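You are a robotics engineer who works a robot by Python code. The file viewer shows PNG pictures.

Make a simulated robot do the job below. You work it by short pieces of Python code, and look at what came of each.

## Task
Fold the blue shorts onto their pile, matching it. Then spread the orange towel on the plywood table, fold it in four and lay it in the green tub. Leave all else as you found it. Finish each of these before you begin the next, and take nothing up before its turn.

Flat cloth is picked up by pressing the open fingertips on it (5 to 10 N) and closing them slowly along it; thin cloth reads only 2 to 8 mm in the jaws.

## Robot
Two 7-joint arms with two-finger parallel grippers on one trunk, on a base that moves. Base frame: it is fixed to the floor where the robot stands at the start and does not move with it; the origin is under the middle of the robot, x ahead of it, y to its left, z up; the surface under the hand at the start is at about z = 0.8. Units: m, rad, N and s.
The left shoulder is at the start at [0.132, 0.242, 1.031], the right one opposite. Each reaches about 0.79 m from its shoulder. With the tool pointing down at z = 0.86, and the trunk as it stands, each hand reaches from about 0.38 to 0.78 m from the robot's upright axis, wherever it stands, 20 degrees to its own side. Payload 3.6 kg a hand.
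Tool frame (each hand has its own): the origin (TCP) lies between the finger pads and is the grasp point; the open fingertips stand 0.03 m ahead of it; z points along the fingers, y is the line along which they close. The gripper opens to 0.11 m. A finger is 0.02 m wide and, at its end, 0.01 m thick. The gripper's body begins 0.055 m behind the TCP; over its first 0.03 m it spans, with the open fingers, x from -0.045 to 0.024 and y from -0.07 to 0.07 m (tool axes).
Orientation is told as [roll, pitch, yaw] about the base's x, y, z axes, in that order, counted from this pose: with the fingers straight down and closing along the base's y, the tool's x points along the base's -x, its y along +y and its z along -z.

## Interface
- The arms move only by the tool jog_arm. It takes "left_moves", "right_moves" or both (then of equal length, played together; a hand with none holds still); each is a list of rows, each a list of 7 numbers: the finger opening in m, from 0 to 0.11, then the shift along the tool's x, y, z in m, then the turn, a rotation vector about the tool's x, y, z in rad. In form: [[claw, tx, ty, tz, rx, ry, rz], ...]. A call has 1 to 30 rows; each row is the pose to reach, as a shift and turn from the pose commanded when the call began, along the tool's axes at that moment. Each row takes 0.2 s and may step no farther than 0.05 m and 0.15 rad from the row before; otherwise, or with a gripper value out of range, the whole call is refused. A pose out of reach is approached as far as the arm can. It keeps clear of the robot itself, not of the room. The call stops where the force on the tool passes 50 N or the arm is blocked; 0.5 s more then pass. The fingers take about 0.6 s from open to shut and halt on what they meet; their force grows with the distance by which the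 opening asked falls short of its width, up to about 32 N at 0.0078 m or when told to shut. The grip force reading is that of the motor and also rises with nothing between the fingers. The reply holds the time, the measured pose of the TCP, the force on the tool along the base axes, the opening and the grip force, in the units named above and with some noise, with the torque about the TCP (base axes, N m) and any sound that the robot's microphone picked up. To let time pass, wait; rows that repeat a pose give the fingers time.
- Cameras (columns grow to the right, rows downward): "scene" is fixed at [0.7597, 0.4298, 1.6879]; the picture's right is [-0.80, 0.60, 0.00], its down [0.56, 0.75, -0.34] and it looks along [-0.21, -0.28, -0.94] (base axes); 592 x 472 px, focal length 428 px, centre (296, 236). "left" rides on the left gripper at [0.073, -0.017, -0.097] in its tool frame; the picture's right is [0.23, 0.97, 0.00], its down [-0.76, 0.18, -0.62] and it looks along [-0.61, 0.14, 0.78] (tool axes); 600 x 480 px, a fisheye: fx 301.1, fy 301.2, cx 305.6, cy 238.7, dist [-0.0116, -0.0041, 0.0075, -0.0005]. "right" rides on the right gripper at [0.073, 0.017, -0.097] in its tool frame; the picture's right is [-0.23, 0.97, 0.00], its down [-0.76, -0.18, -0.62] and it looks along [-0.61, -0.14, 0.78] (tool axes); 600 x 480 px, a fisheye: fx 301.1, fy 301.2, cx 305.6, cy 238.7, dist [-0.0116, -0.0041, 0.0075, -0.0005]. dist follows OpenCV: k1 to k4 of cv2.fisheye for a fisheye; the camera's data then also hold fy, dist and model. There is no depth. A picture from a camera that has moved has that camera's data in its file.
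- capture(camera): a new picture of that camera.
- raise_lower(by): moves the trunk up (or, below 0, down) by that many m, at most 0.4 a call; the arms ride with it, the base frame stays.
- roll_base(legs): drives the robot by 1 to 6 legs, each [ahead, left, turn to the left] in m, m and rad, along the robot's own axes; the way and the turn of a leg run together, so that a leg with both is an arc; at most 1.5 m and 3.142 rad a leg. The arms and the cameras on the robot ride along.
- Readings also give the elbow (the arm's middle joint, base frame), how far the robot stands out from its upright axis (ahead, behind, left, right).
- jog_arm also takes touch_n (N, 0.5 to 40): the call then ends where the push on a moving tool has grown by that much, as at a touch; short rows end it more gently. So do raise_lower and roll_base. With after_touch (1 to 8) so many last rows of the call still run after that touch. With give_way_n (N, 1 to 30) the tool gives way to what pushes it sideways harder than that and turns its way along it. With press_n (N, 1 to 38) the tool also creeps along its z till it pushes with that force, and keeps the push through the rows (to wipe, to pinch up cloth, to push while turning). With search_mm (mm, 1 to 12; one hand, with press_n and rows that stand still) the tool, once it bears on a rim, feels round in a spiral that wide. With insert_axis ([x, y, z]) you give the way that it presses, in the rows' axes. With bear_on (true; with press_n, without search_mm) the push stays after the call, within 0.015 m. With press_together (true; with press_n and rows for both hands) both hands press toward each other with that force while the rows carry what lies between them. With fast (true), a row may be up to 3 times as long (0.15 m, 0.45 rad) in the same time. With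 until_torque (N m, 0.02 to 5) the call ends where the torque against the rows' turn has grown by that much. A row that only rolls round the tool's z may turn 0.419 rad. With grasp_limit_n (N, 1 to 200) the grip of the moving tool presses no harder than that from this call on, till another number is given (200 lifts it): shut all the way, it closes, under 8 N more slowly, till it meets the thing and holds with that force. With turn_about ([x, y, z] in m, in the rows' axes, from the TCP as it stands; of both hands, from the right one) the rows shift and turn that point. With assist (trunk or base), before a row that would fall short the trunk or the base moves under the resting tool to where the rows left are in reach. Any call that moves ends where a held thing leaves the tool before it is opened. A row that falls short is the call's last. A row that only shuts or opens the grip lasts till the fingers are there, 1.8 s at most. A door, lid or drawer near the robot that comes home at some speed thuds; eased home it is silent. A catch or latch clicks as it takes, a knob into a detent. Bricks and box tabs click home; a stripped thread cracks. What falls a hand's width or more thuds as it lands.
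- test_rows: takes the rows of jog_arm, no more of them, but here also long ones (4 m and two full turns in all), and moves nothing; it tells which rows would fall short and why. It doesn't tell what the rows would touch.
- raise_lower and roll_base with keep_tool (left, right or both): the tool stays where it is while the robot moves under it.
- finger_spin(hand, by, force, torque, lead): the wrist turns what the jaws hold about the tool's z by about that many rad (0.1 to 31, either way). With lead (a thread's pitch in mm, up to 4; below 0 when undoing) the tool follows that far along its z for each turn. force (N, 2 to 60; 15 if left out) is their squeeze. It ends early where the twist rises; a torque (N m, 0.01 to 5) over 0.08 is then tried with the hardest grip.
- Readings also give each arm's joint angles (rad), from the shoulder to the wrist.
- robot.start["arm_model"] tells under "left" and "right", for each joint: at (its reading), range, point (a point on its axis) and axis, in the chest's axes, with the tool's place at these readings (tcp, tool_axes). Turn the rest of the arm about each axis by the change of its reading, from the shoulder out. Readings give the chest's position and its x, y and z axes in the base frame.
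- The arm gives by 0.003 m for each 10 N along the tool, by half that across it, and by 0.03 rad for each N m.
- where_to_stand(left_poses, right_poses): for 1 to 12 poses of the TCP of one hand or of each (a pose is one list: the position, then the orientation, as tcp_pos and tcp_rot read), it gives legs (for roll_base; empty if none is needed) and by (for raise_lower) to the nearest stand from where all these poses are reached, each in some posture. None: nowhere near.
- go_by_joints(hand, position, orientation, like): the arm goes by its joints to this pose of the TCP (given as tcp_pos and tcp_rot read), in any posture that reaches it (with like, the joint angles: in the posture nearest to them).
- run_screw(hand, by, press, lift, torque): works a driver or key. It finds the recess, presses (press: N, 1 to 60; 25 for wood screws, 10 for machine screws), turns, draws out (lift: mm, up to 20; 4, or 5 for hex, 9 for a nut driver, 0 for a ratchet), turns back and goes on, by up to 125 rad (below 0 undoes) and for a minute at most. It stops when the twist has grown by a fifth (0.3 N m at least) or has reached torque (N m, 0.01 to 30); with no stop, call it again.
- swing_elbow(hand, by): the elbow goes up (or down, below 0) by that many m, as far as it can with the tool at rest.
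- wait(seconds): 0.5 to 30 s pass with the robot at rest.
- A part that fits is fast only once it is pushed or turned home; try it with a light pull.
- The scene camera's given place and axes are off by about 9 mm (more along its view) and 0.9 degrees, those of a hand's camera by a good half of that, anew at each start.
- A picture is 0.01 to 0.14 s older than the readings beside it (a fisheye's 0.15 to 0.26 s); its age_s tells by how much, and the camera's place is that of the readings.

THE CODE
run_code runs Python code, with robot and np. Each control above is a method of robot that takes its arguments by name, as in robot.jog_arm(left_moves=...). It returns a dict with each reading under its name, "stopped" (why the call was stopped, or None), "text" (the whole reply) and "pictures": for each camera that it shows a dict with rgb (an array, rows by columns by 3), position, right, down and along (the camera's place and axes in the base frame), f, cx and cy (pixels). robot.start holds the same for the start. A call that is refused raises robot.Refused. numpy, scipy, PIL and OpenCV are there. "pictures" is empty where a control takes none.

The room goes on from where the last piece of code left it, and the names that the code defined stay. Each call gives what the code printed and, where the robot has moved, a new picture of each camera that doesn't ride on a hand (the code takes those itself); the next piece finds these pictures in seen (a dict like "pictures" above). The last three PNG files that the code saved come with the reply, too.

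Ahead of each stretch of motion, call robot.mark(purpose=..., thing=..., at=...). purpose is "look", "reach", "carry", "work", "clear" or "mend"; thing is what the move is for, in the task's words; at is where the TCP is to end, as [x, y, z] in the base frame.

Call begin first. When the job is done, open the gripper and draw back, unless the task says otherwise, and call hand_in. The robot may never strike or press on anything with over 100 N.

Request:
begin()

```text
The code runs in /workdir/runs/start0.
clock: 0.0
left_tcp_pos: [0.4477, 0.3545, 1.0151]
left_tcp_rot: [0.005, -0.008, 0.001]
left_ft_force: [0.0, 0.0, 0.0]
left_wrist_torque: [0.0, 0.0, 0.0]
left_finger_gap: 0.11
left_gripper_force: 0.1
left_joint angles: [0.197, 2.265, 0.304, 1.991, 2.759, -1.689, 1.033]
left_elbow: [0.1841, 0.476, 1.2317]
right_tcp_pos: [0.4588, -0.0643, 0.9739]
right_tcp_rot: [-0.004, 0.007, 0.004]
right_ft_force: [0.0, 0.0, 0.0]
right_wrist_torque: [0.0, 0.0, 0.0]
right_finger_gap: 0.11
right_gripper_force: 0.1
right_joint angles: [2.363, 0.433, -1.67, 1.902, -1.717, 1.864, -2.297]
right_elbow: [0.3961, -0.3459, 1.163]
trunk travel left (down, up): [-0.15, 0.613]
robot x, y, heading: [0.0024, 0.0, 0.002]
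stands out: [0.52, 0.27, 0.56, 0.4]
chest position: [0.1134, 0.0001, 1.0368]
chest axes: [[0.9497, 0.0, -0.3132], [0.0, 1.0, -0.0001], [0.3132, 0.0001, 0.9497]]
at 0 s; pictures: scene
```

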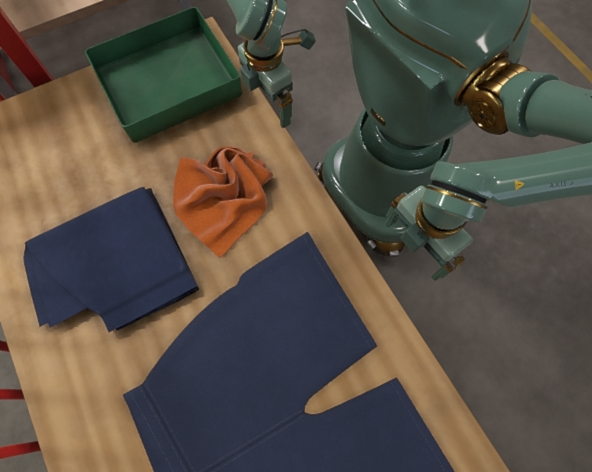

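```python
from PIL import Image
import json
print(robot.start.keys())
for k,v in robot.start.items():
    if k not in ('pictures',): print(k, v)
pics={}
for c in ['scene','left','right']:
    r=robot.capture(camera=c)
    p=r['pictures'][c]
    pics[c]=p
    print(c,{k:v for k,v in p.items() if k!='rgb'})
    im=Image.fromarray(p['rgb']); im=im.resize((im.width*2,im.height*2),Image.LANCZOS); im.save(f'{c}0.png')
```

```text
dict_keys(['stopped', 'text', 'clock', 'left_tcp_pos', 'left_tcp_rot', 'left_ft_force', 'left_wrist_torque', 'left_finger_gap', 'left_gripper_force', 'left_joint angles', 'left_elbow', 'right_tcp_pos', 'right_tcp_rot', 'right_ft_force', 'right_wrist_torque', 'right_finger_gap', 'right_gripper_force', 'right_joint angles', 'right_elbow', 'trunk travel left (down, up)', 'robot x, y, heading', 'stands out', 'chest position', 'chest axes', 'pictures', 'arm_model'])
stopped None
text clock: 0.0
left_tcp_pos: [0.4477, 0.3545, 1.0151]
left_tcp_rot: [0.005, -0.008, 0.001]
left_ft_force: [0.0, 0.0, 0.0]
left_wrist_torque: [0.0, 0.0, 0.0]
left_finger_gap: 0.11
left_gripper_force: 0.1
left_joint angles: [0.197, 2.265, 0.304, 1.991, 2.759, -1.689, 1.033]
left_elbow: [0.1841, 0.476, 1.2317]
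right_tcp_pos: [0.4588, -0.0643, 0.9739]
right_tcp_rot: [-0.004, 0.007, 0.004]
right_ft_force: [0.0, 0.0, 0.0]
right_wrist_torque: [0.0, 0.0, 0.0]
right_finger_gap: 0.11
right_gripper_force: 0.1
right_joint angles: [2.363, 0.433, -1.67, 1.902, -1.717, 1.864, -2.297]
right_elbow: [0.3961, -0.3459, 1.163]
trunk travel left (down, up): [-0.15, 0.613]
robot x, y, heading: [0.0024, 0.0, 0.002]
stands out: [0.52, 0.27, 0.56, 0.4]
chest position: [0.1134, 0.0001, 1.0368]
chest axes: [[0.9497, 0.0, -0.3132], [0.0, 1.0, -0.0001], [0.3132, 0.0001, 0.9497]]
clock 0.0
left_tcp_pos [0.4477, 0.3545, 1.0151]
left_tcp_rot [0.005, -0.008, 0.001]
left_ft_force [0.0, 0.0, 0.0]
left_wrist_torque [0.0, 0.0, 0.0]
left_finger_gap 0.11
left_gripper_force 0.1
left_joint angles [0.197, 2.265, 0.304, 1.991, 2.759, -1.689, 1.033]
left_elbow [0.1841, 0.476, 1.2317]
right_tcp_pos [0.4588, -0.0643, 0.9739]
right_tcp_rot [-0.004, 0.007, 0.004]
right_ft_force [0.0, 0.0, 0.0]
right_wrist_torque [0.0, 0.0, 0.0]
right_finger_gap 0.11
right_gripper_force 0.1
right_joint angles [2.363, 0.433, -1.67, 1.902, -1.717, 1.864, -2.297]
right_elbow [0.3961, -0.3459, 1.163]
trunk travel left (down, up) [-0.15, 0.613]
robot x, y, heading [0.0024, 0.0, 0.002]
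stands out [0.52, 0.27, 0.56, 0.4]
chest position [0.1134, 0.0001, 1.0368]
chest axes [[0.9497, 0.0, -0.3132], [0.0, 1.0, -0.0001], [0.3132, 0.0001, 0.9497]]
arm_model {'left': {'at': [0.1967, 2.26456, 0.30421, 1.99107, 2.76006, -1.68983, 1.03341], 'range': [[-1.15192, 2.96706], [-0.40143, 2.56563], [-2.56563, 2.56563], [0.03491, 2.51327], [-2.86234, 2.86234], [-2.86234, 2.86234], [-3.00197, 3.00197]], 'point': [[0.0193, 0.1736, 0.0001], [0.0193, 0.2416, 0.0001], [0.0075, 0.3135, 0.0588], [0.0061, 0.4758, 0.2079], [0.093, 0.449, 0.2406], [0.2622, 0.3533, 0.2643], [0.2799, 0.3537, 0.2122]], 'axis': [[0.0, -1.0, -0.0001], [0.9806, 0.0, 0.1961], [0.1254, -0.7687, -0.6272], [0.4375, 0.6102, -0.6605], [-0.8641, 0.4885, -0.121], [-0.864, -0.4472, 0.2313], [-0.3224, -0.0059, 0.9466]], 'slides': [False, False, False, False, False, False, False], 'tcp': [0.3235, 0.3545, 0.0845], 'tool_axes': [[-0.9466, -0.0013, -0.3224], [-0.0031, 1.0, 0.0052], [0.3224, 0.0059, -0.9466]]}, 'right': {'at': [2.36405, 0.43249, -1.6708, 1.90293, -1.71671, 1.86314, -2.29738], 'range': [[-1.15192, 2.96706], [-0.40143, 2.56563], [-2.56563, 2.56563], [0.03491, 2.51327], [-2.86234, 2.86234], [-2.86234, 2.86234], [-3.00197, 3.00197]], 'point': [[0.0193, -0.1738, 0.0001], [0.0193, -0.2418, 0.0001], [0.0788, -0.2811, 0.0607], [0.2285, -0.3463, 0.2087], [0.262, -0.258, 0.2291], [0.2887, -0.064, 0.2299], [0.3056, -0.0642, 0.1775]], 'axis': [[0.0, -1.0, -0.0001], [0.7131, 0.0001, -0.7011], [0.6365, -0.4193, 0.6474], [-0.6802, 0.0905, 0.7274], [0.1361, 0.9907, 0.0041], [-0.4633, 0.5713, -0.6774], [0.3071, -0.0039, -0.9517]], 'slides': [False, False, False, False, False, False, False], 'tcp': [0.347, -0.0647, 0.0491], 'tool_axes': [[-0.9517, -0.0031, -0.3071], [-0.0017, 1.0, -0.0046], [0.3071, -0.0039, -0.9517]]}}
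scene {'position': array([0.7597, 0.4298, 1.6879]), 'right': array([-0.8014,  0.5981,  0.    ]), 'down': array([ 0.5618,  0.7527, -0.3434]), 'along': array([-0.2054, -0.2752, -0.9392]), 'f': 428.0, 'cx': 296.0, 'cy': 236.0, 'age_s': 0.076}
left {'position': array([0.3741, 0.3372, 1.1114]), 'right': array([-0.229 ,  0.9734,  0.0027]), 'down': array([0.7557, 0.176 , 0.6309]), 'along': array([ 0.6137,  0.1465, -0.7759]), 'f': 301.1, 'cx': 305.6, 'cy': 238.7, 'fy': 301.2, 'dist': array([-0.0116, -0.0041,  0.0075, -0.0005]), 'model': 'fisheye', 'age_s': 0.249}
right {'position': array([ 0.3865, -0.0461,  1.0716]), 'right': array([ 0.2239,  0.9746, -0.0066]), 'down': array([ 0.7667, -0.1719,  0.6185]), 'along': array([ 0.6017, -0.1435, -0.7857]), 'f': 301.1, 'cx': 305.6, 'cy': 238.7, 'fy': 301.2, 'dist': array([-0.0116, -0.0041,  0.0075, -0.0005]), 'model': 'fisheye', 'age_s': 0.206}
at 0 s; pictures: scene0.png, left0.png, right0.png
```

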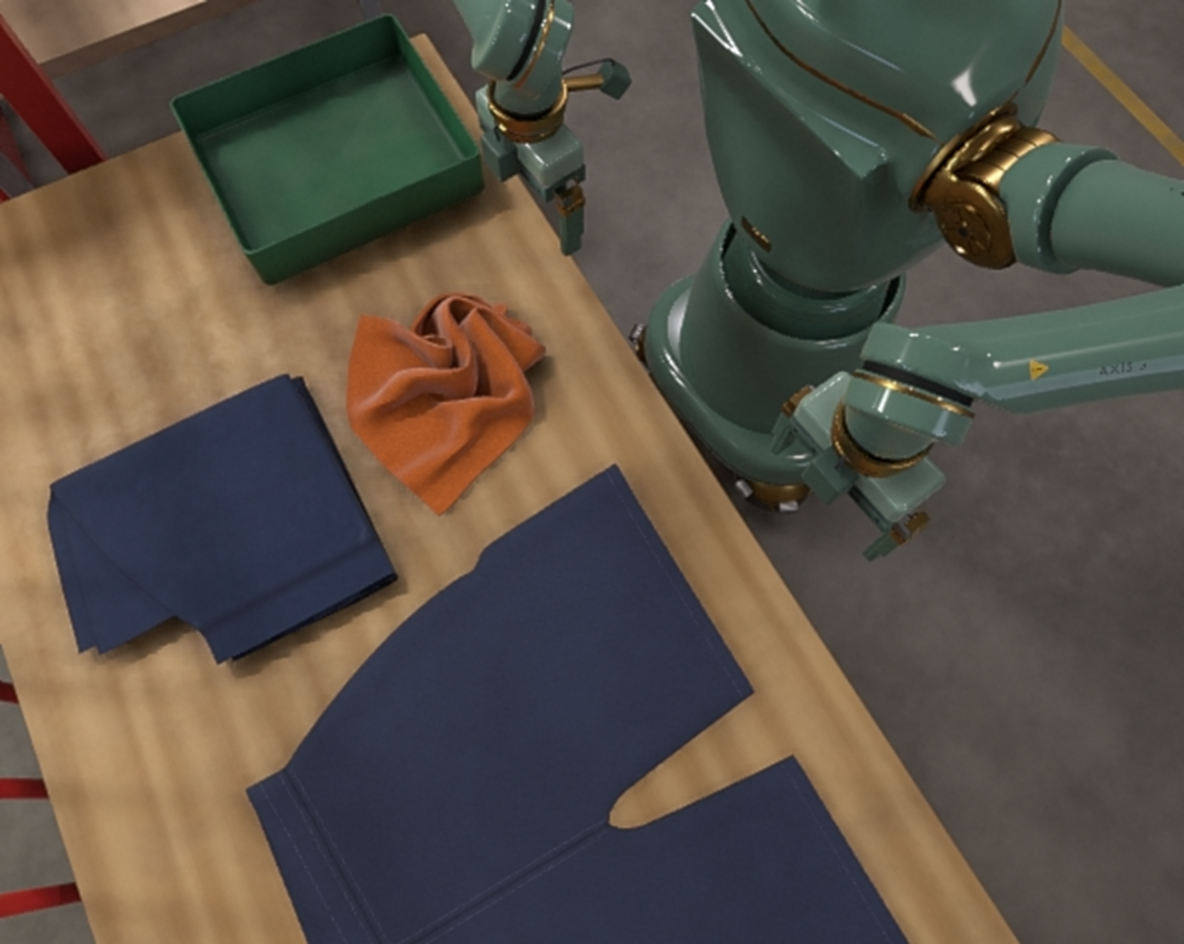

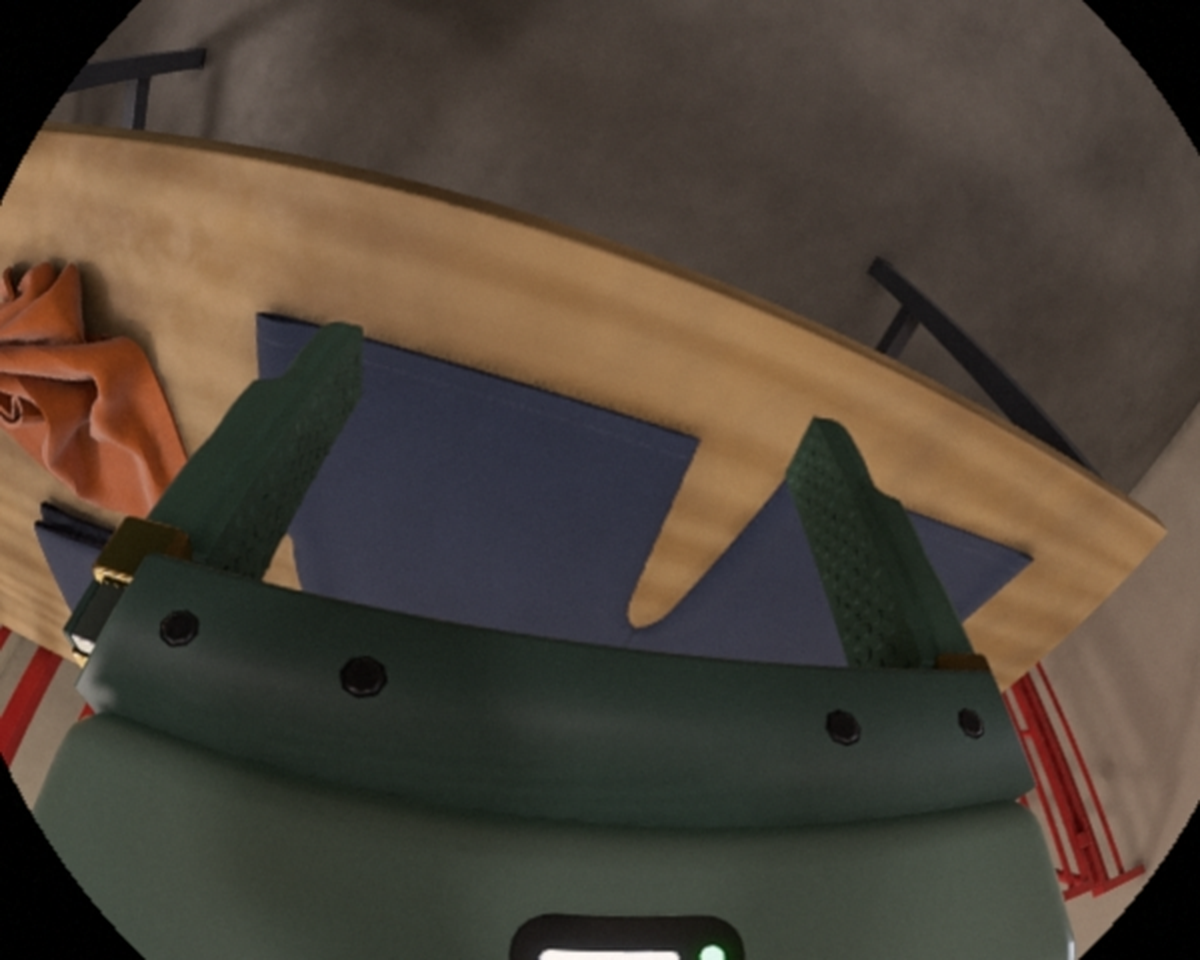

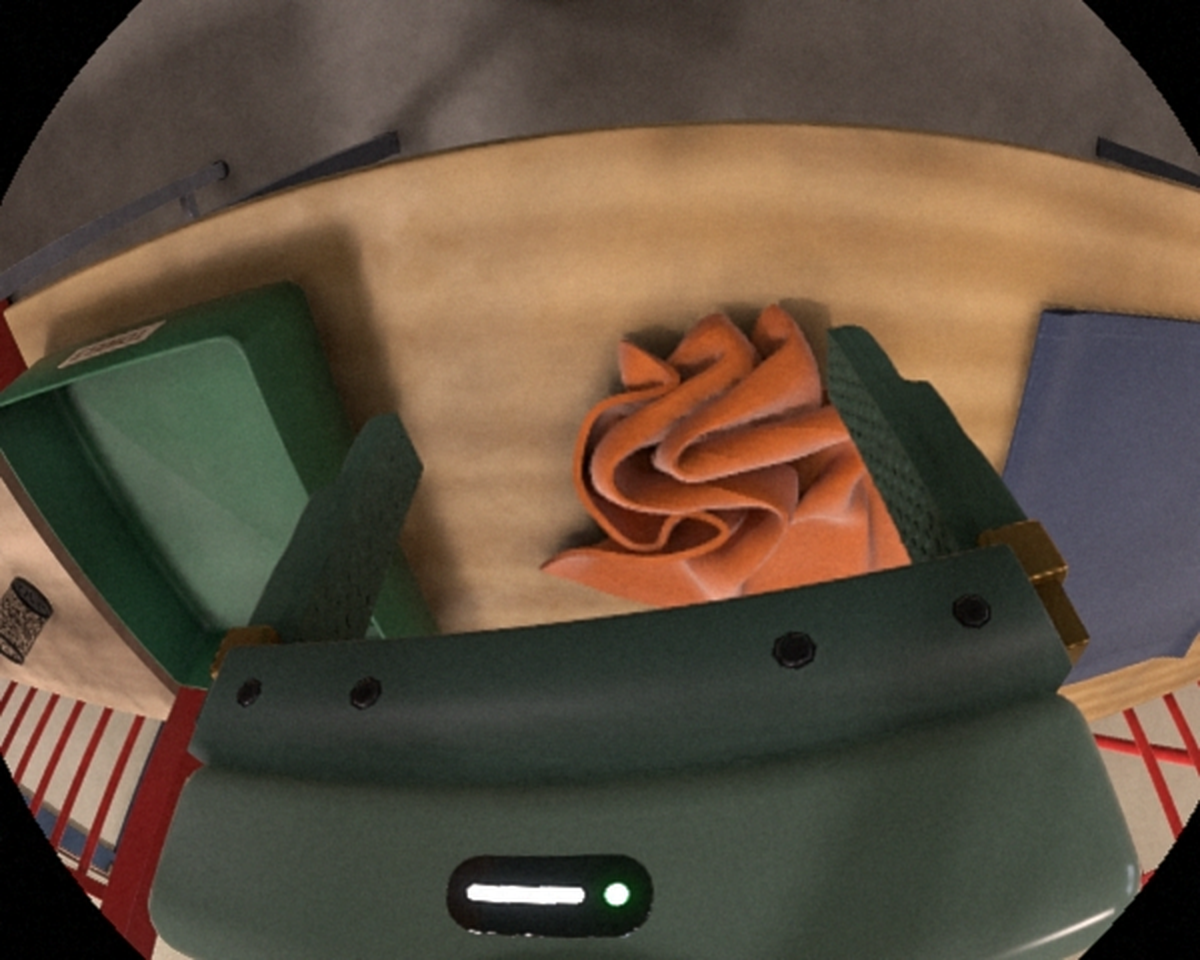

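```python
import cv2
from scipy.spatial.transform import Rotation as Rot
def proj(p,P):
    P=np.asarray(P,float); d=P-p['position']
    x=d@p['right']; y=d@p['down']; z=d@p['along']
    if p.get('model')=='fisheye':
        r=np.hypot(x,y)+1e-12; th=np.arctan2(r,z); k=p['dist']
        td=th*(1+k[0]*th**2+k[1]*th**4+k[2]*th**6+k[3]*th**8)
        return np.stack([p['cx']+p['f']*td*x/r,p['cy']+p['fy']*td*y/r],-1)
    return np.stack([p['cx']+p['f']*x/z,p['cy']+p['f']*y/z],-1)
def ray(p,u,v):
    if p.get('model')=='fisheye':
        a=(u-p['cx'])/p['f']; b=(v-p['cy'])/p['fy']; td=np.hypot(a,b); th=td; k=p['dist']
        for _ in range(20): th=td/(1+k[0]*th**2+k[1]*th**4+k[2]*th**6+k[3]*th**8)
        d=np.sin(th)*(a*p['right']+b*p['down'])/max(td,1e-9)+np.cos(th)*p['along']
    else:
        d=(u-p['cx'])/p['f']*p['right']+(v-p['cy'])/p['f']*p['down']+p['along']
    return d/np.linalg.norm(d)
def onz(p,u,v,z=0.8):
    d=ray(p,u,v); return p['position']+d*(z-p['position'][2])/d[2]
def tri(obs):
    A=np.zeros((3,3));b=np.zeros(3)
    for p,u,v in obs:
        d=ray(p,u,v);M=np.eye(3)-np.outer(d,d);A+=M;b+=M@p['position']
    X=np.linalg.solve(A,b)
    return X,[np.round(proj(p,X)-[u,v],1) for p,u,v in obs]
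def ortho(p,name,z=0.8,xr=(0.25,1.2),yr=(-0.65,0.9),s=800,grid=0.1,gain=1.0,gamma=1.0,marks=()):
    # up = +x, left = +y
    H=int((xr[1]-xr[0])*s);W=int((yr[1]-yr[0])*s)
    X=xr[1]-(np.arange(H)+.5)/s;Y=yr[1]-(np.arange(W)+.5)/s
    P=np.stack([np.repeat(X[:,None],W,1),np.repeat(Y[None],H,0),np.full((H,W),z)],-1)
    uv=proj(p,P).astype(np.float32)
    im=cv2.remap(p['rgb'],uv[...,0],uv[...,1],cv2.INTER_CUBIC)
    im=np.clip(255*((im/255.)**gamma)*gain,0,255).astype(np.uint8)
    im=np.ascontiguousarray(im)
    if grid:
        ov=im.copy()
        for x in np.arange(np.ceil(xr[0]/grid)*grid,xr[1],grid):
            r=int((xr[1]-x)*s);cv2.line(ov,(0,r),(W,r),(255,255,255),1)
        for y in np.arange(np.ceil(yr[0]/grid)*grid,yr[1],grid):
            c=int((yr[1]-y)*s);cv2.line(ov,(c,0),(c,H),(255,255,255),1)
        im=cv2.addWeighted(im,0.75,ov,0.25,0)
        for x in np.arange(np.ceil(xr[0]/grid)*grid,xr[1],grid):
            r=int((xr[1]-x)*s);cv2.putText(im,f'{x:.2f}',(2,r-2),0,0.4,(255,255,0),1)
        for y in np.arange(np.ceil(yr[0]/grid)*grid,yr[1],grid):
            c=int((yr[1]-y)*s);cv2.putText(im,f'{y:.2f}',(c+2,12),0,0.4,(255,255,0),1)
    for m in marks:
        cv2.drawMarker(im,(int((yr[1]-m[1])*s),int((xr[1]-m[0])*s)),(255,0,255),cv2.MARKER_CROSS,10,1)
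    if name: Image.fromarray(im).save(name)
    return im
def crop(p,name,box,k=4,gamma=1.0,gain=1.0):
    a=p['rgb'][box[1]:box[3],box[0]:box[2]]
    a=np.clip(255*((a/255.)**gamma)*gain,0,255).astype(np.uint8)
    im=Image.fromarray(a); im=im.resize((im.width*k,im.height*k),Image.BICUBIC); im.save(name)
def avg(c,n=8):
    ps=[robot.capture(camera=c)['pictures'][c] for _ in range(n)]
    p=dict(ps[-1]); p['rgb']=np.mean([q['rgb'] for q in ps],0).round().astype(np.uint8); return p
S0=avg('scene'); L0=avg('left',3); R0=avg('right',3)
ortho(S0,'o_s.png',gamma=0.7)
ortho(L0,'o_l.png',gamma=0.7)
ortho(R0,'o_r.png',gamma=0.7)
print(tri([(S0,307.5,232),(L0,128.5,157),(R0,522,155)]))
print(tri([(S0,376.5,346),(L0,349.5,219)]))
print(tri([(S0,180.5,157.5),(R0,270,284)]))
print(tri([(L0,128.5,157),(R0,522,155)]))
```

```text
(array([0.53509916, 0.16864388, 0.80544832]), [array([-0.7, -4.9]), array([ 9.1, -2.4]), array([0.3, 6. ])])
(array([0.57783124, 0.45082409, 0.79479785]), [array([-2.6, -1.6]), array([ 4.6, -0.1])])
(array([ 0.66564074, -0.16026752,  0.79153535]), [array([-0.6, -0.6]), array([ 1.1, -0.8])])
(array([0.52888974, 0.16189225, 0.81450641]), [array([ 0.8, -4.6]), array([0.8, 5. ])])
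at 0 s; pictures: o_s.png, o_l.png, o_r.png
```

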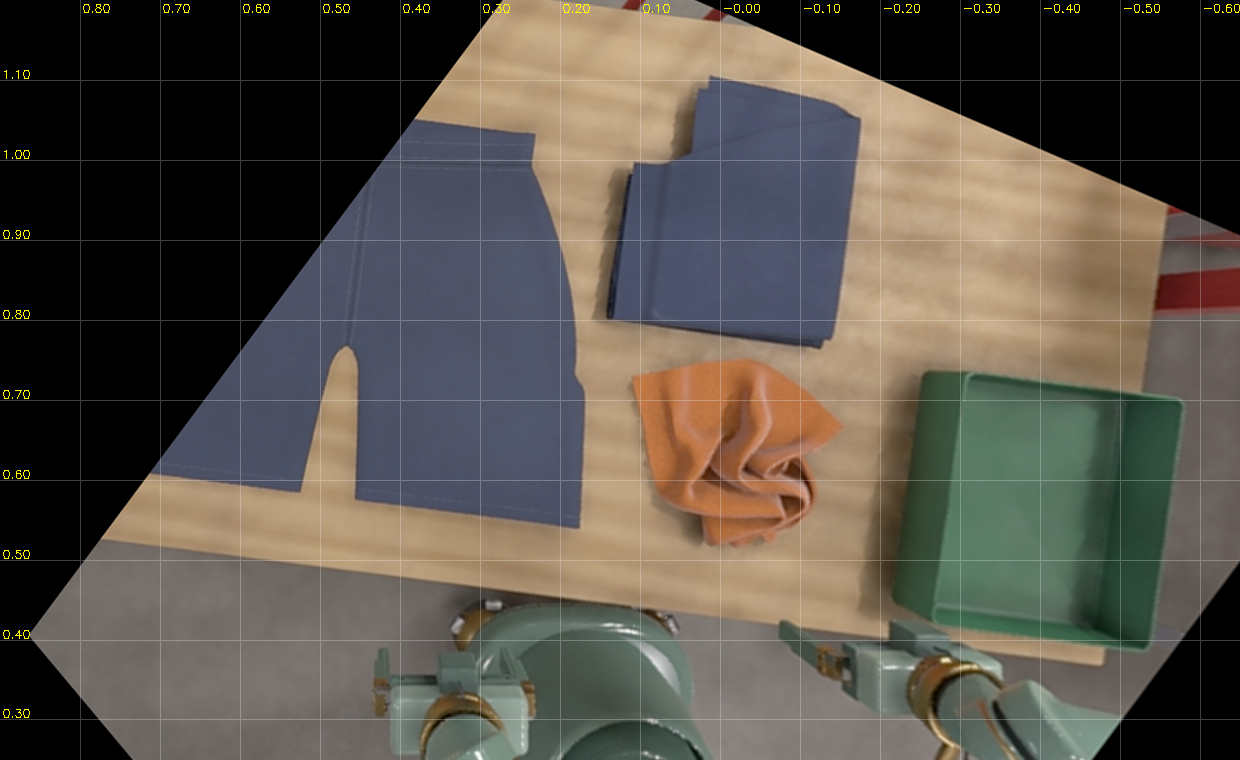

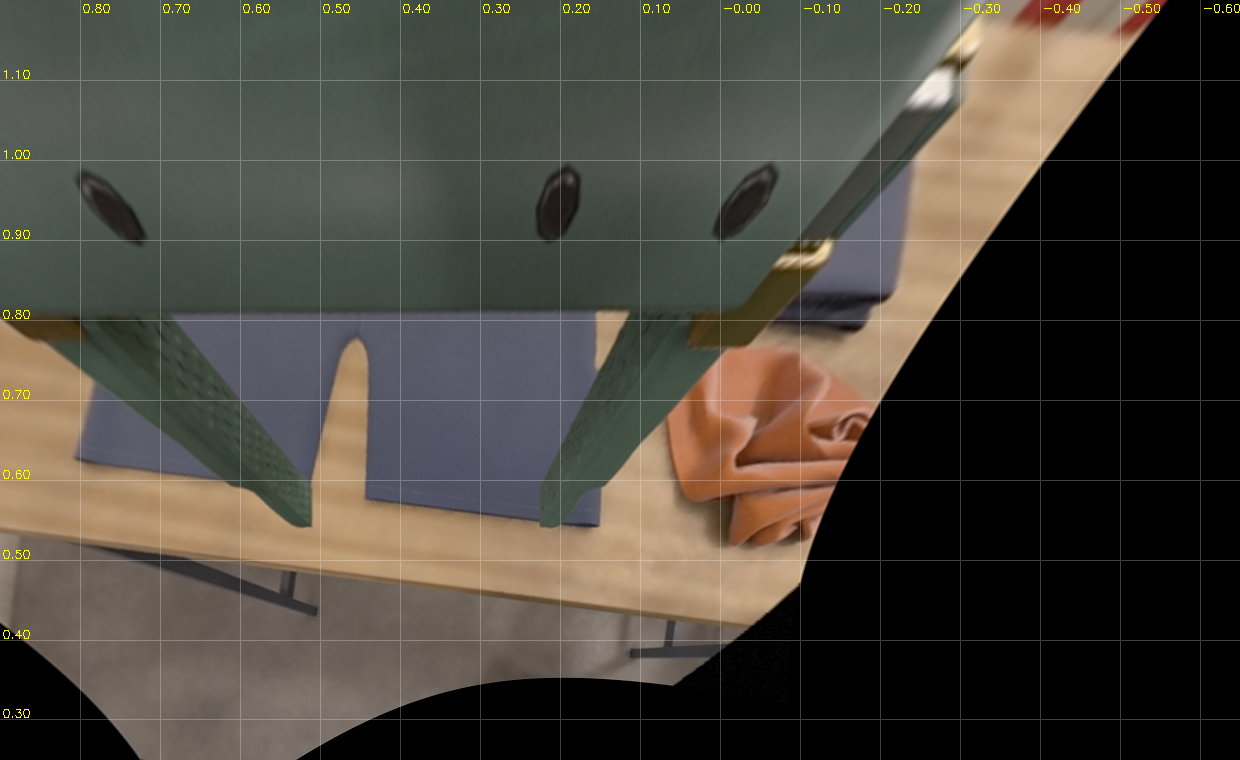

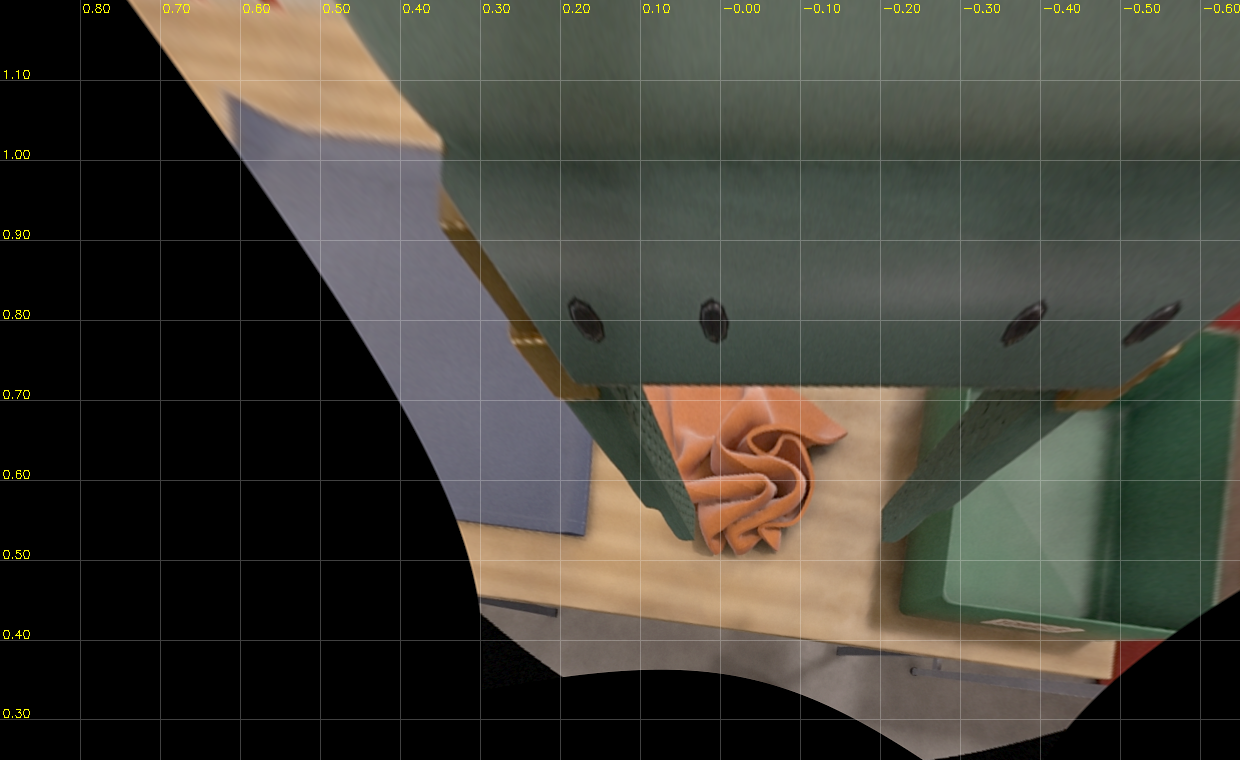

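```python
S0=avg('scene',20)
crop(S0,'c1.png',(10,170,220,350),6,gamma=0.6)
ortho(S0,'o_p.png',z=0.82,xr=(0.7,1.2),yr=(-0.25,0.25),s=2200,gamma=0.6,grid=0.05)
L0=avg('left',10)
crop(L0,'c2.png',(0,220,100,350),9,gamma=0.5)
```

```text
at 0 s; pictures: c1.png, o_p.png, c2.png
```

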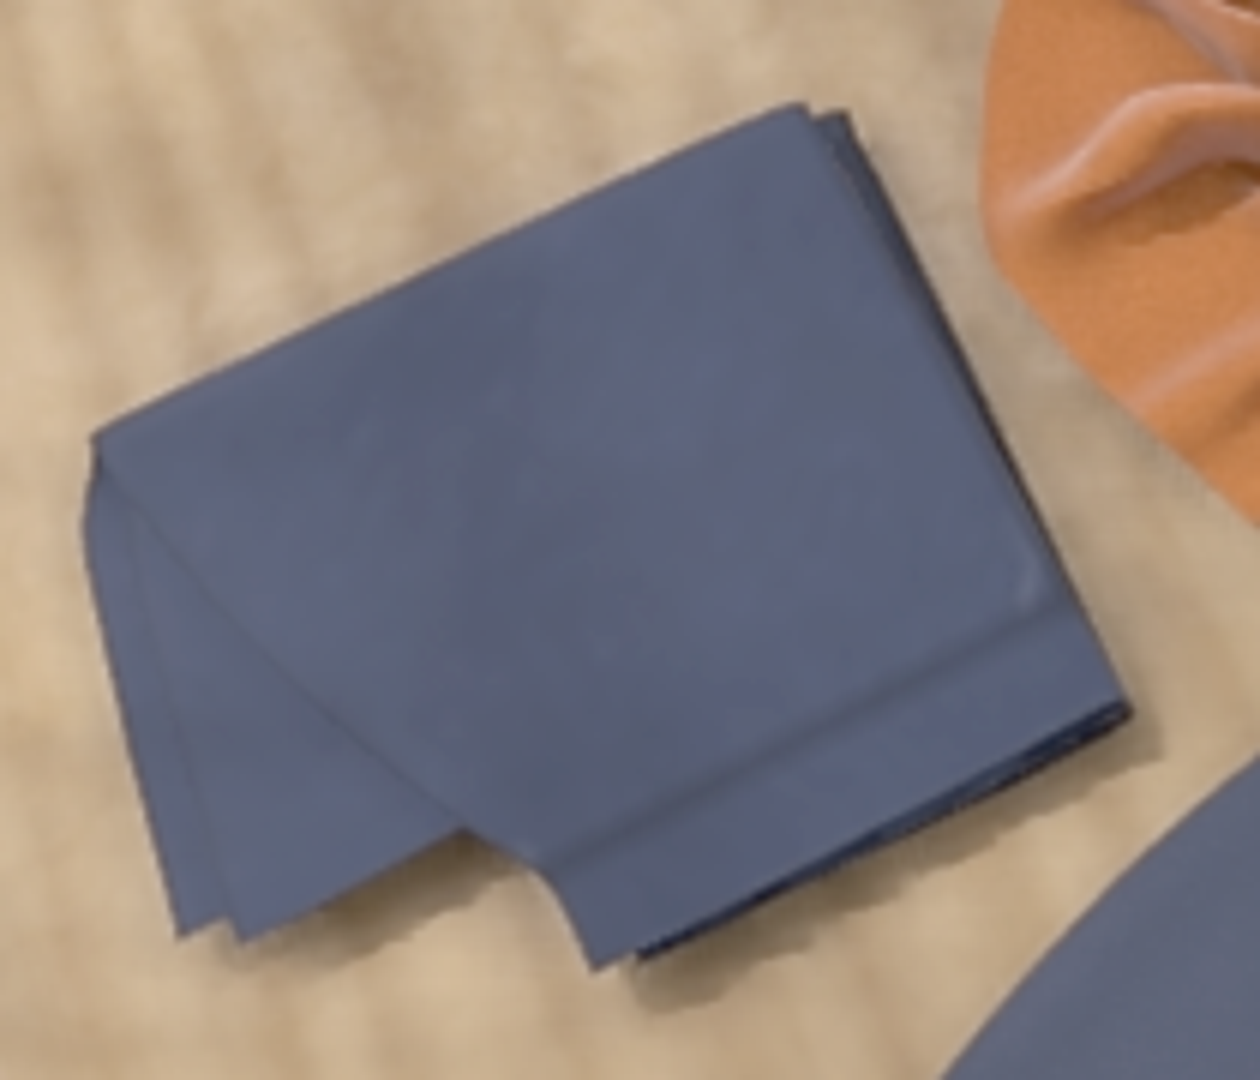

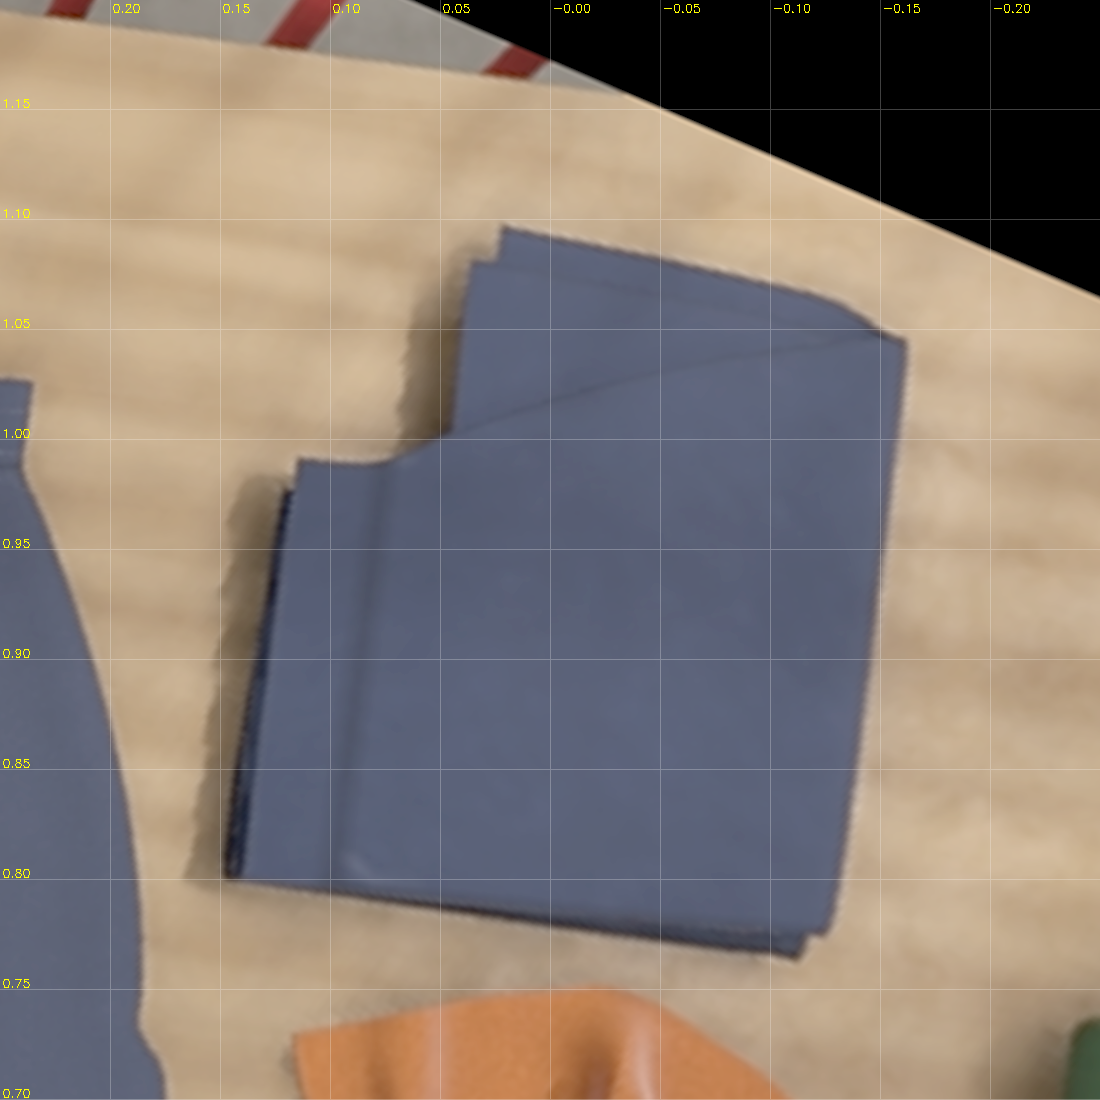

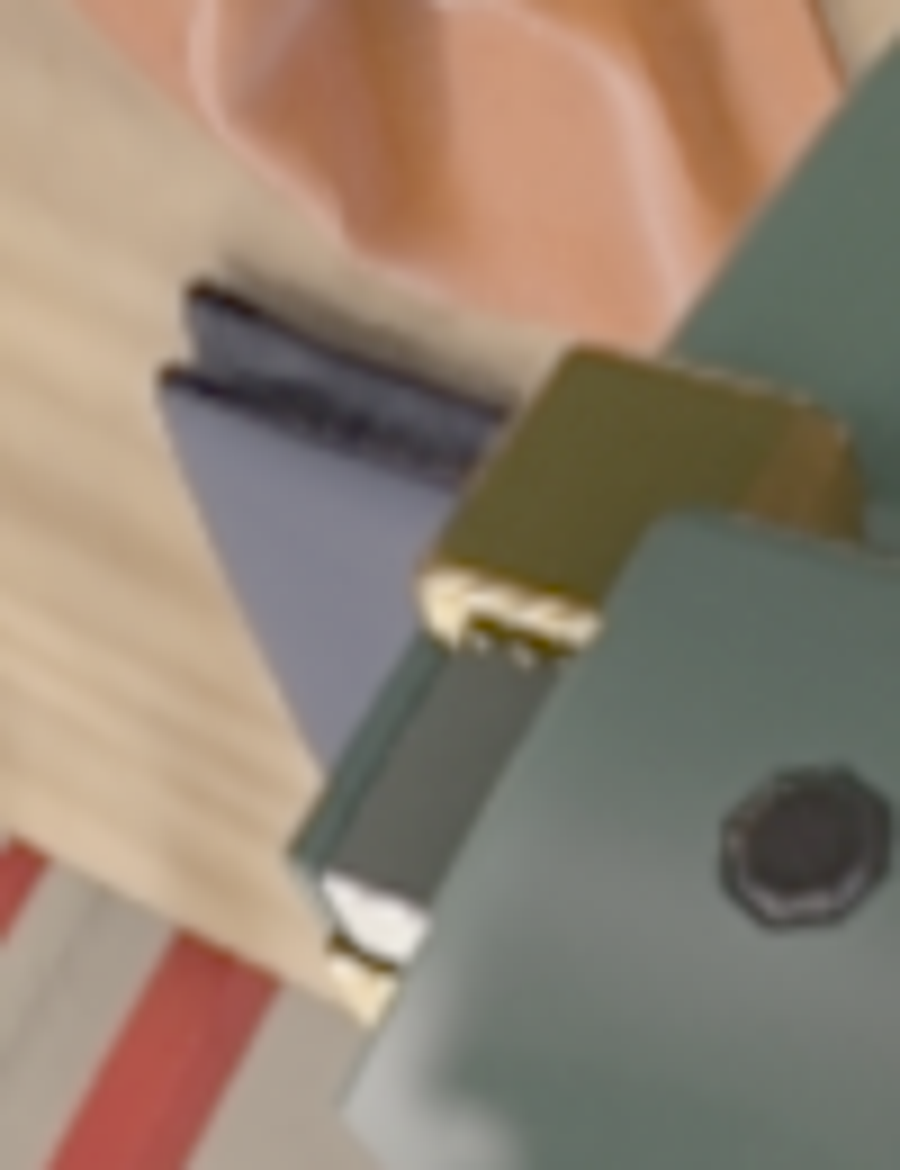

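```python
R0=avg('right',10)
def bluemask(p):
    a=p['rgb'].astype(float); return ((a[...,2]-a[...,0])>6)&(a[...,2]>a[...,1]+4)
for nm,p in [('S',S0),('L',L0),('R',R0)]:
    a=cv2.resize(p['rgb'],None,fx=4,fy=4,interpolation=cv2.INTER_CUBIC).astype(float)
    m=((a[...,0]-a[...,2])<22)&(a[...,2]>a[...,1]-12)&(a[...,2]>a[...,0]*0.75)
    m=((a[...,2]-a[...,0])>0)&(a[...,2]>a[...,1]+3)
    cs,_=cv2.findContours(m.astype(np.uint8),cv2.RETR_EXTERNAL,cv2.CHAIN_APPROX_NONE)
    for c in sorted(cs,key=cv2.contourArea)[::-1][:3]:
        if cv2.contourArea(c)<8000: continue
        ap=cv2.approxPolyDP(c,6,True)[:,0]
        print(nm,cv2.contourArea(c)/16)
        for q in ap:
            u,v=(q+0.5)/4-0.5
            print('   ',round(u,1),round(v,1),np.round(onz(p,u,v,0.8)[:2],3))
print('table corners L',onz(L0,583,265),'R',onz(R0,2,155),'S',onz(S0,213,17))
crop(L0,'c1.png',(100,130,600,340),3,gamma=0.7)
crop(R0,'c2.png',(480,130,600,380),5,gamma=0.7)
```

```text
S 43836.25
    452.6 470.6 [0.61 0.71]
    395.9 378.9 [0.587 0.527]
    322.4 412.9 [0.741 0.49 ]
    310.1 414.9 [0.762 0.478]
    303.1 411.4 [0.769 0.465]
    304.1 404.1 [0.76  0.456]
    313.1 392.9 [0.733 0.45 ]
    375.1 344.9 [0.578 0.453]
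    306.9 233.1 [0.542 0.179]
    242.9 274.1 [0.709 0.171]
    235.4 286.1 [0.736 0.183]
    213.4 301.1 [0.791 0.183]
    182.1 331.4 [0.876 0.197]
    143.9 382.4 [0.988 0.236]
    123.9 395.1 [1.031 0.233]
    154.1 471.4 [1.05  0.383]
S 15965.65625
    149.4 189.4 [ 0.768 -0.124]
    141.6 187.6 [ 0.78  -0.138]
    26.1 242.4 [ 1.05  -0.173]
    24.4 261.9 [ 1.072 -0.134]
    40.1 324.4 [1.102 0.01 ]
    46.6 322.4 [1.09  0.014]
    51.6 325.6 [1.084 0.027]
    86.9 307.9 [1.01  0.037]
    101.1 316.1 [0.994 0.07 ]
    108.6 329.9 [0.995 0.104]
    118.1 328.4 [0.978 0.113]
    173.6 301.9 [0.858 0.134]
    196.4 288.4 [0.805 0.138]
L 25279.1875
    181.6 170.1 [0.551 0.227]
    180.1 198.4 [0.592 0.225]
    143.4 264.1 [0.731 0.154]
    147.1 269.4 [0.742 0.159]
    152.1 294.9 [0.809 0.159]
    203.6 306.4 [0.81  0.257]
    292.4 320.9 [0.808 0.416]
    346.9 327.4 [0.808 0.518]
    422.4 332.1 [0.804 0.682]
    413.9 301.4 [0.714 0.611]
    392.6 241.6 [0.598 0.515]
    333.6 308.1 [0.756 0.477]
    324.9 313.4 [0.774 0.466]
    317.1 314.9 [0.781 0.454]
    311.9 308.1 [0.764 0.441]
    312.6 300.9 [0.745 0.437]
    347.4 219.9 [0.578 0.441]
    271.9 195.4 [0.564 0.341]
L 1351.78125
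    454.6 256.9 [0.603 0.629]
    464.1 279.1 [0.645 0.679]
    480.6 308.6 [0.716 0.776]
    513.6 279.9 [0.629 0.8  ]
    509.1 276.1 [0.622 0.779]
L 642.46875
    19.4 262.1 [ 0.828 -0.203]
    21.1 271.9 [ 0.864 -0.218]
    36.4 303.6 [ 0.988 -0.23 ]
    44.9 290.9 [ 0.908 -0.155]
    44.1 283.6 [ 0.878 -0.142]
    49.4 273.9 [ 0.834 -0.103]
    37.1 266.4 [ 0.821 -0.137]
    33.9 267.6 [ 0.83  -0.152]
    23.4 263.4 [ 0.828 -0.188]
    23.4 261.6 [ 0.821 -0.184]
R 13527.71875
    599.1 161.6 [0.551 0.329]
    545.9 156.1 [0.535 0.212]
    521.1 156.6 [0.532 0.17 ]
    500.9 239.6 [0.654 0.16 ]
    512.6 257.4 [0.694 0.192]
    518.9 258.9 [0.701 0.206]
    534.9 282.4 [0.772 0.264]
    532.1 293.9 [0.804 0.27 ]
    545.6 319.6 [0.921 0.355]
    532.9 339.9 [1.002 0.353]
    575.1 326.9 [1.023 0.51 ]
    589.9 326.9 [1.068 0.6  ]
    599.4 314.6 [1.014 0.606]
table corners L [0.55508675 1.00221312 0.8       ] R [ 0.35130832 -0.48488897  0.8       ] S [ 0.36726033 -0.47303415  0.8       ]
at 0 s; pictures: c1.png, c2.png
```

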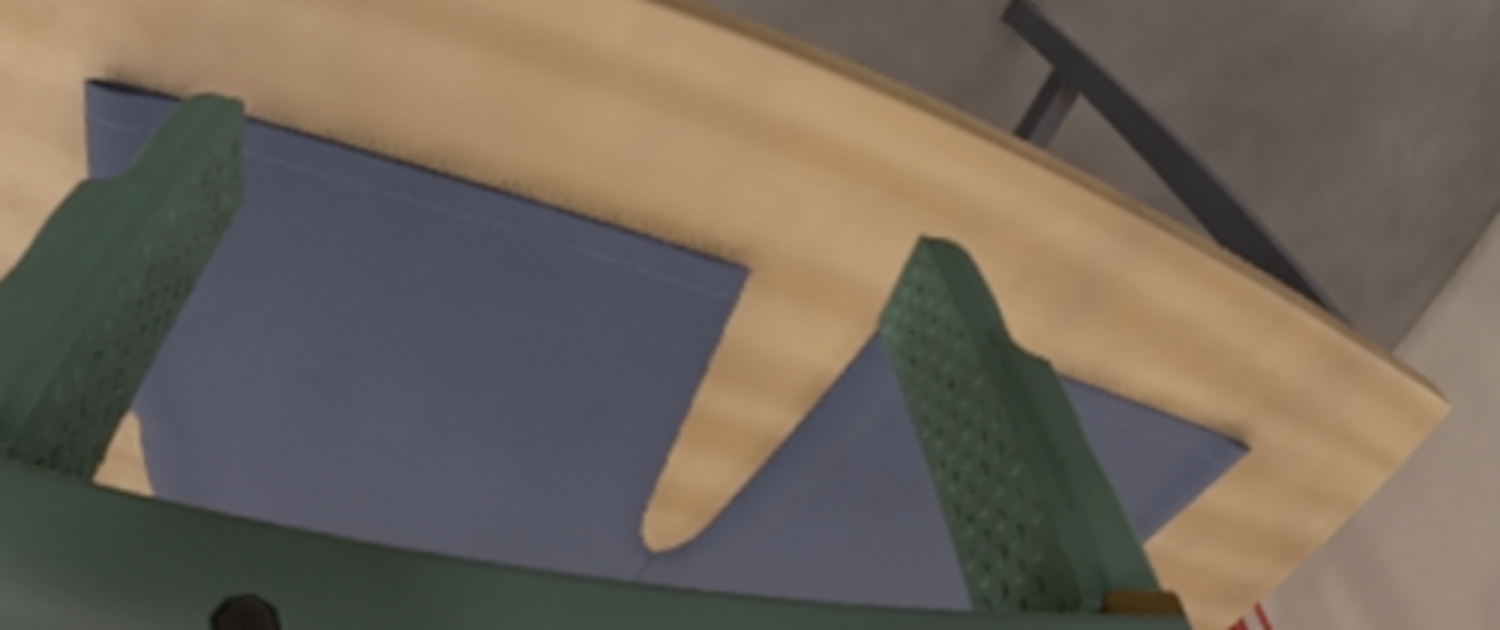

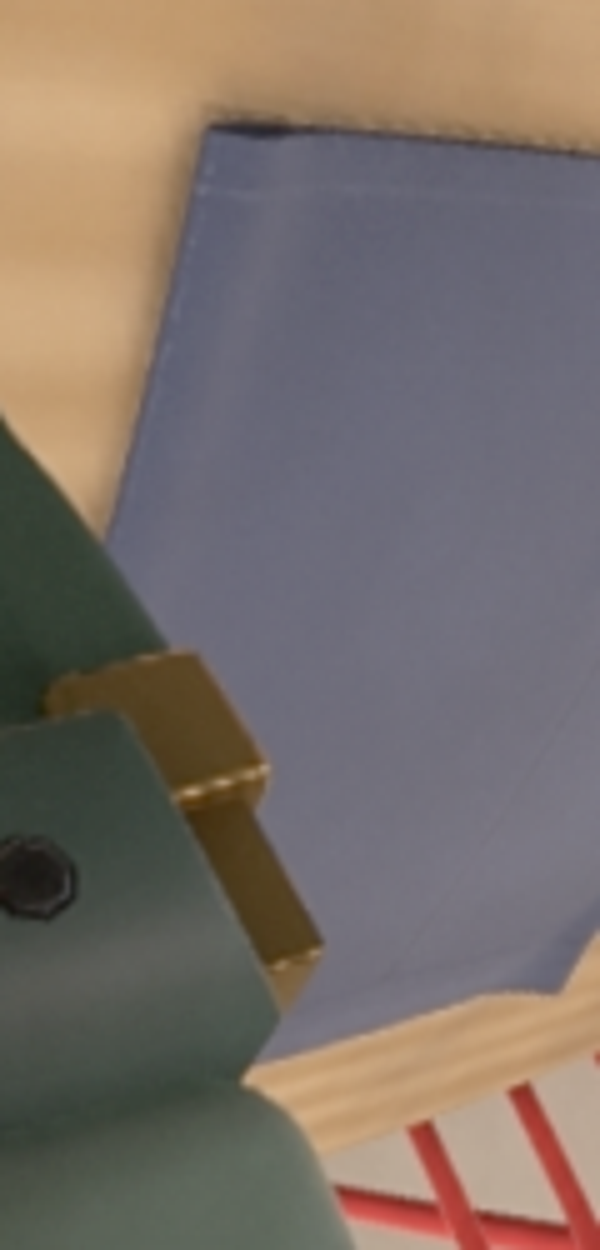

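```python
from scipy.optimize import least_squares
R00=np.diag([-1.,1,-1])
def Rrpy(r): return Rot.from_euler('xyz',r).as_matrix()@R00
def rpyR(R): return Rot.from_matrix(R@R00).as_euler('xyz')
def adj(p,x,frame=None):
    q=dict(p); F=np.eye(3) if frame is None else frame
    Rm=Rot.from_rotvec(F@x[3:6]).as_matrix()
    q['position']=p['position']+F@x[:3]
    for k in ('right','down','along'): q[k]=Rm@p[k]
    return q
st=robot.start
for h in ('left','right'):
    P=np.array(st[h+'_tcp_pos']);Rm=Rrpy(st[h+'_tcp_rot'])
    for s in (1,-1):
        t=P+Rm@np.array([0,s*0.06,0.03]); print(h,s,t.round(3),proj(S0,t).round(1),proj(L0 if h=='left' else R0,t).round(1))
crop(S0,'c1.png',(370,180,490,300),8,gamma=0.7)
crop(S0,'c2.png',(190,0,320,140),8,gamma=0.7)
```

```text
left 1 [0.448 0.415 0.985] [437.6 268.1] [413.8 219.9]
left -1 [0.448 0.295 0.985] [391.  216.1] [186.1 174.5]
right 1 [ 0.458 -0.004  0.944] [287.1 119. ] [422.7 175.2]
right -1 [ 0.459 -0.124  0.944] [253.6  80.9] [195.8 220.3]
at 0 s; pictures: c1.png, c2.png
```

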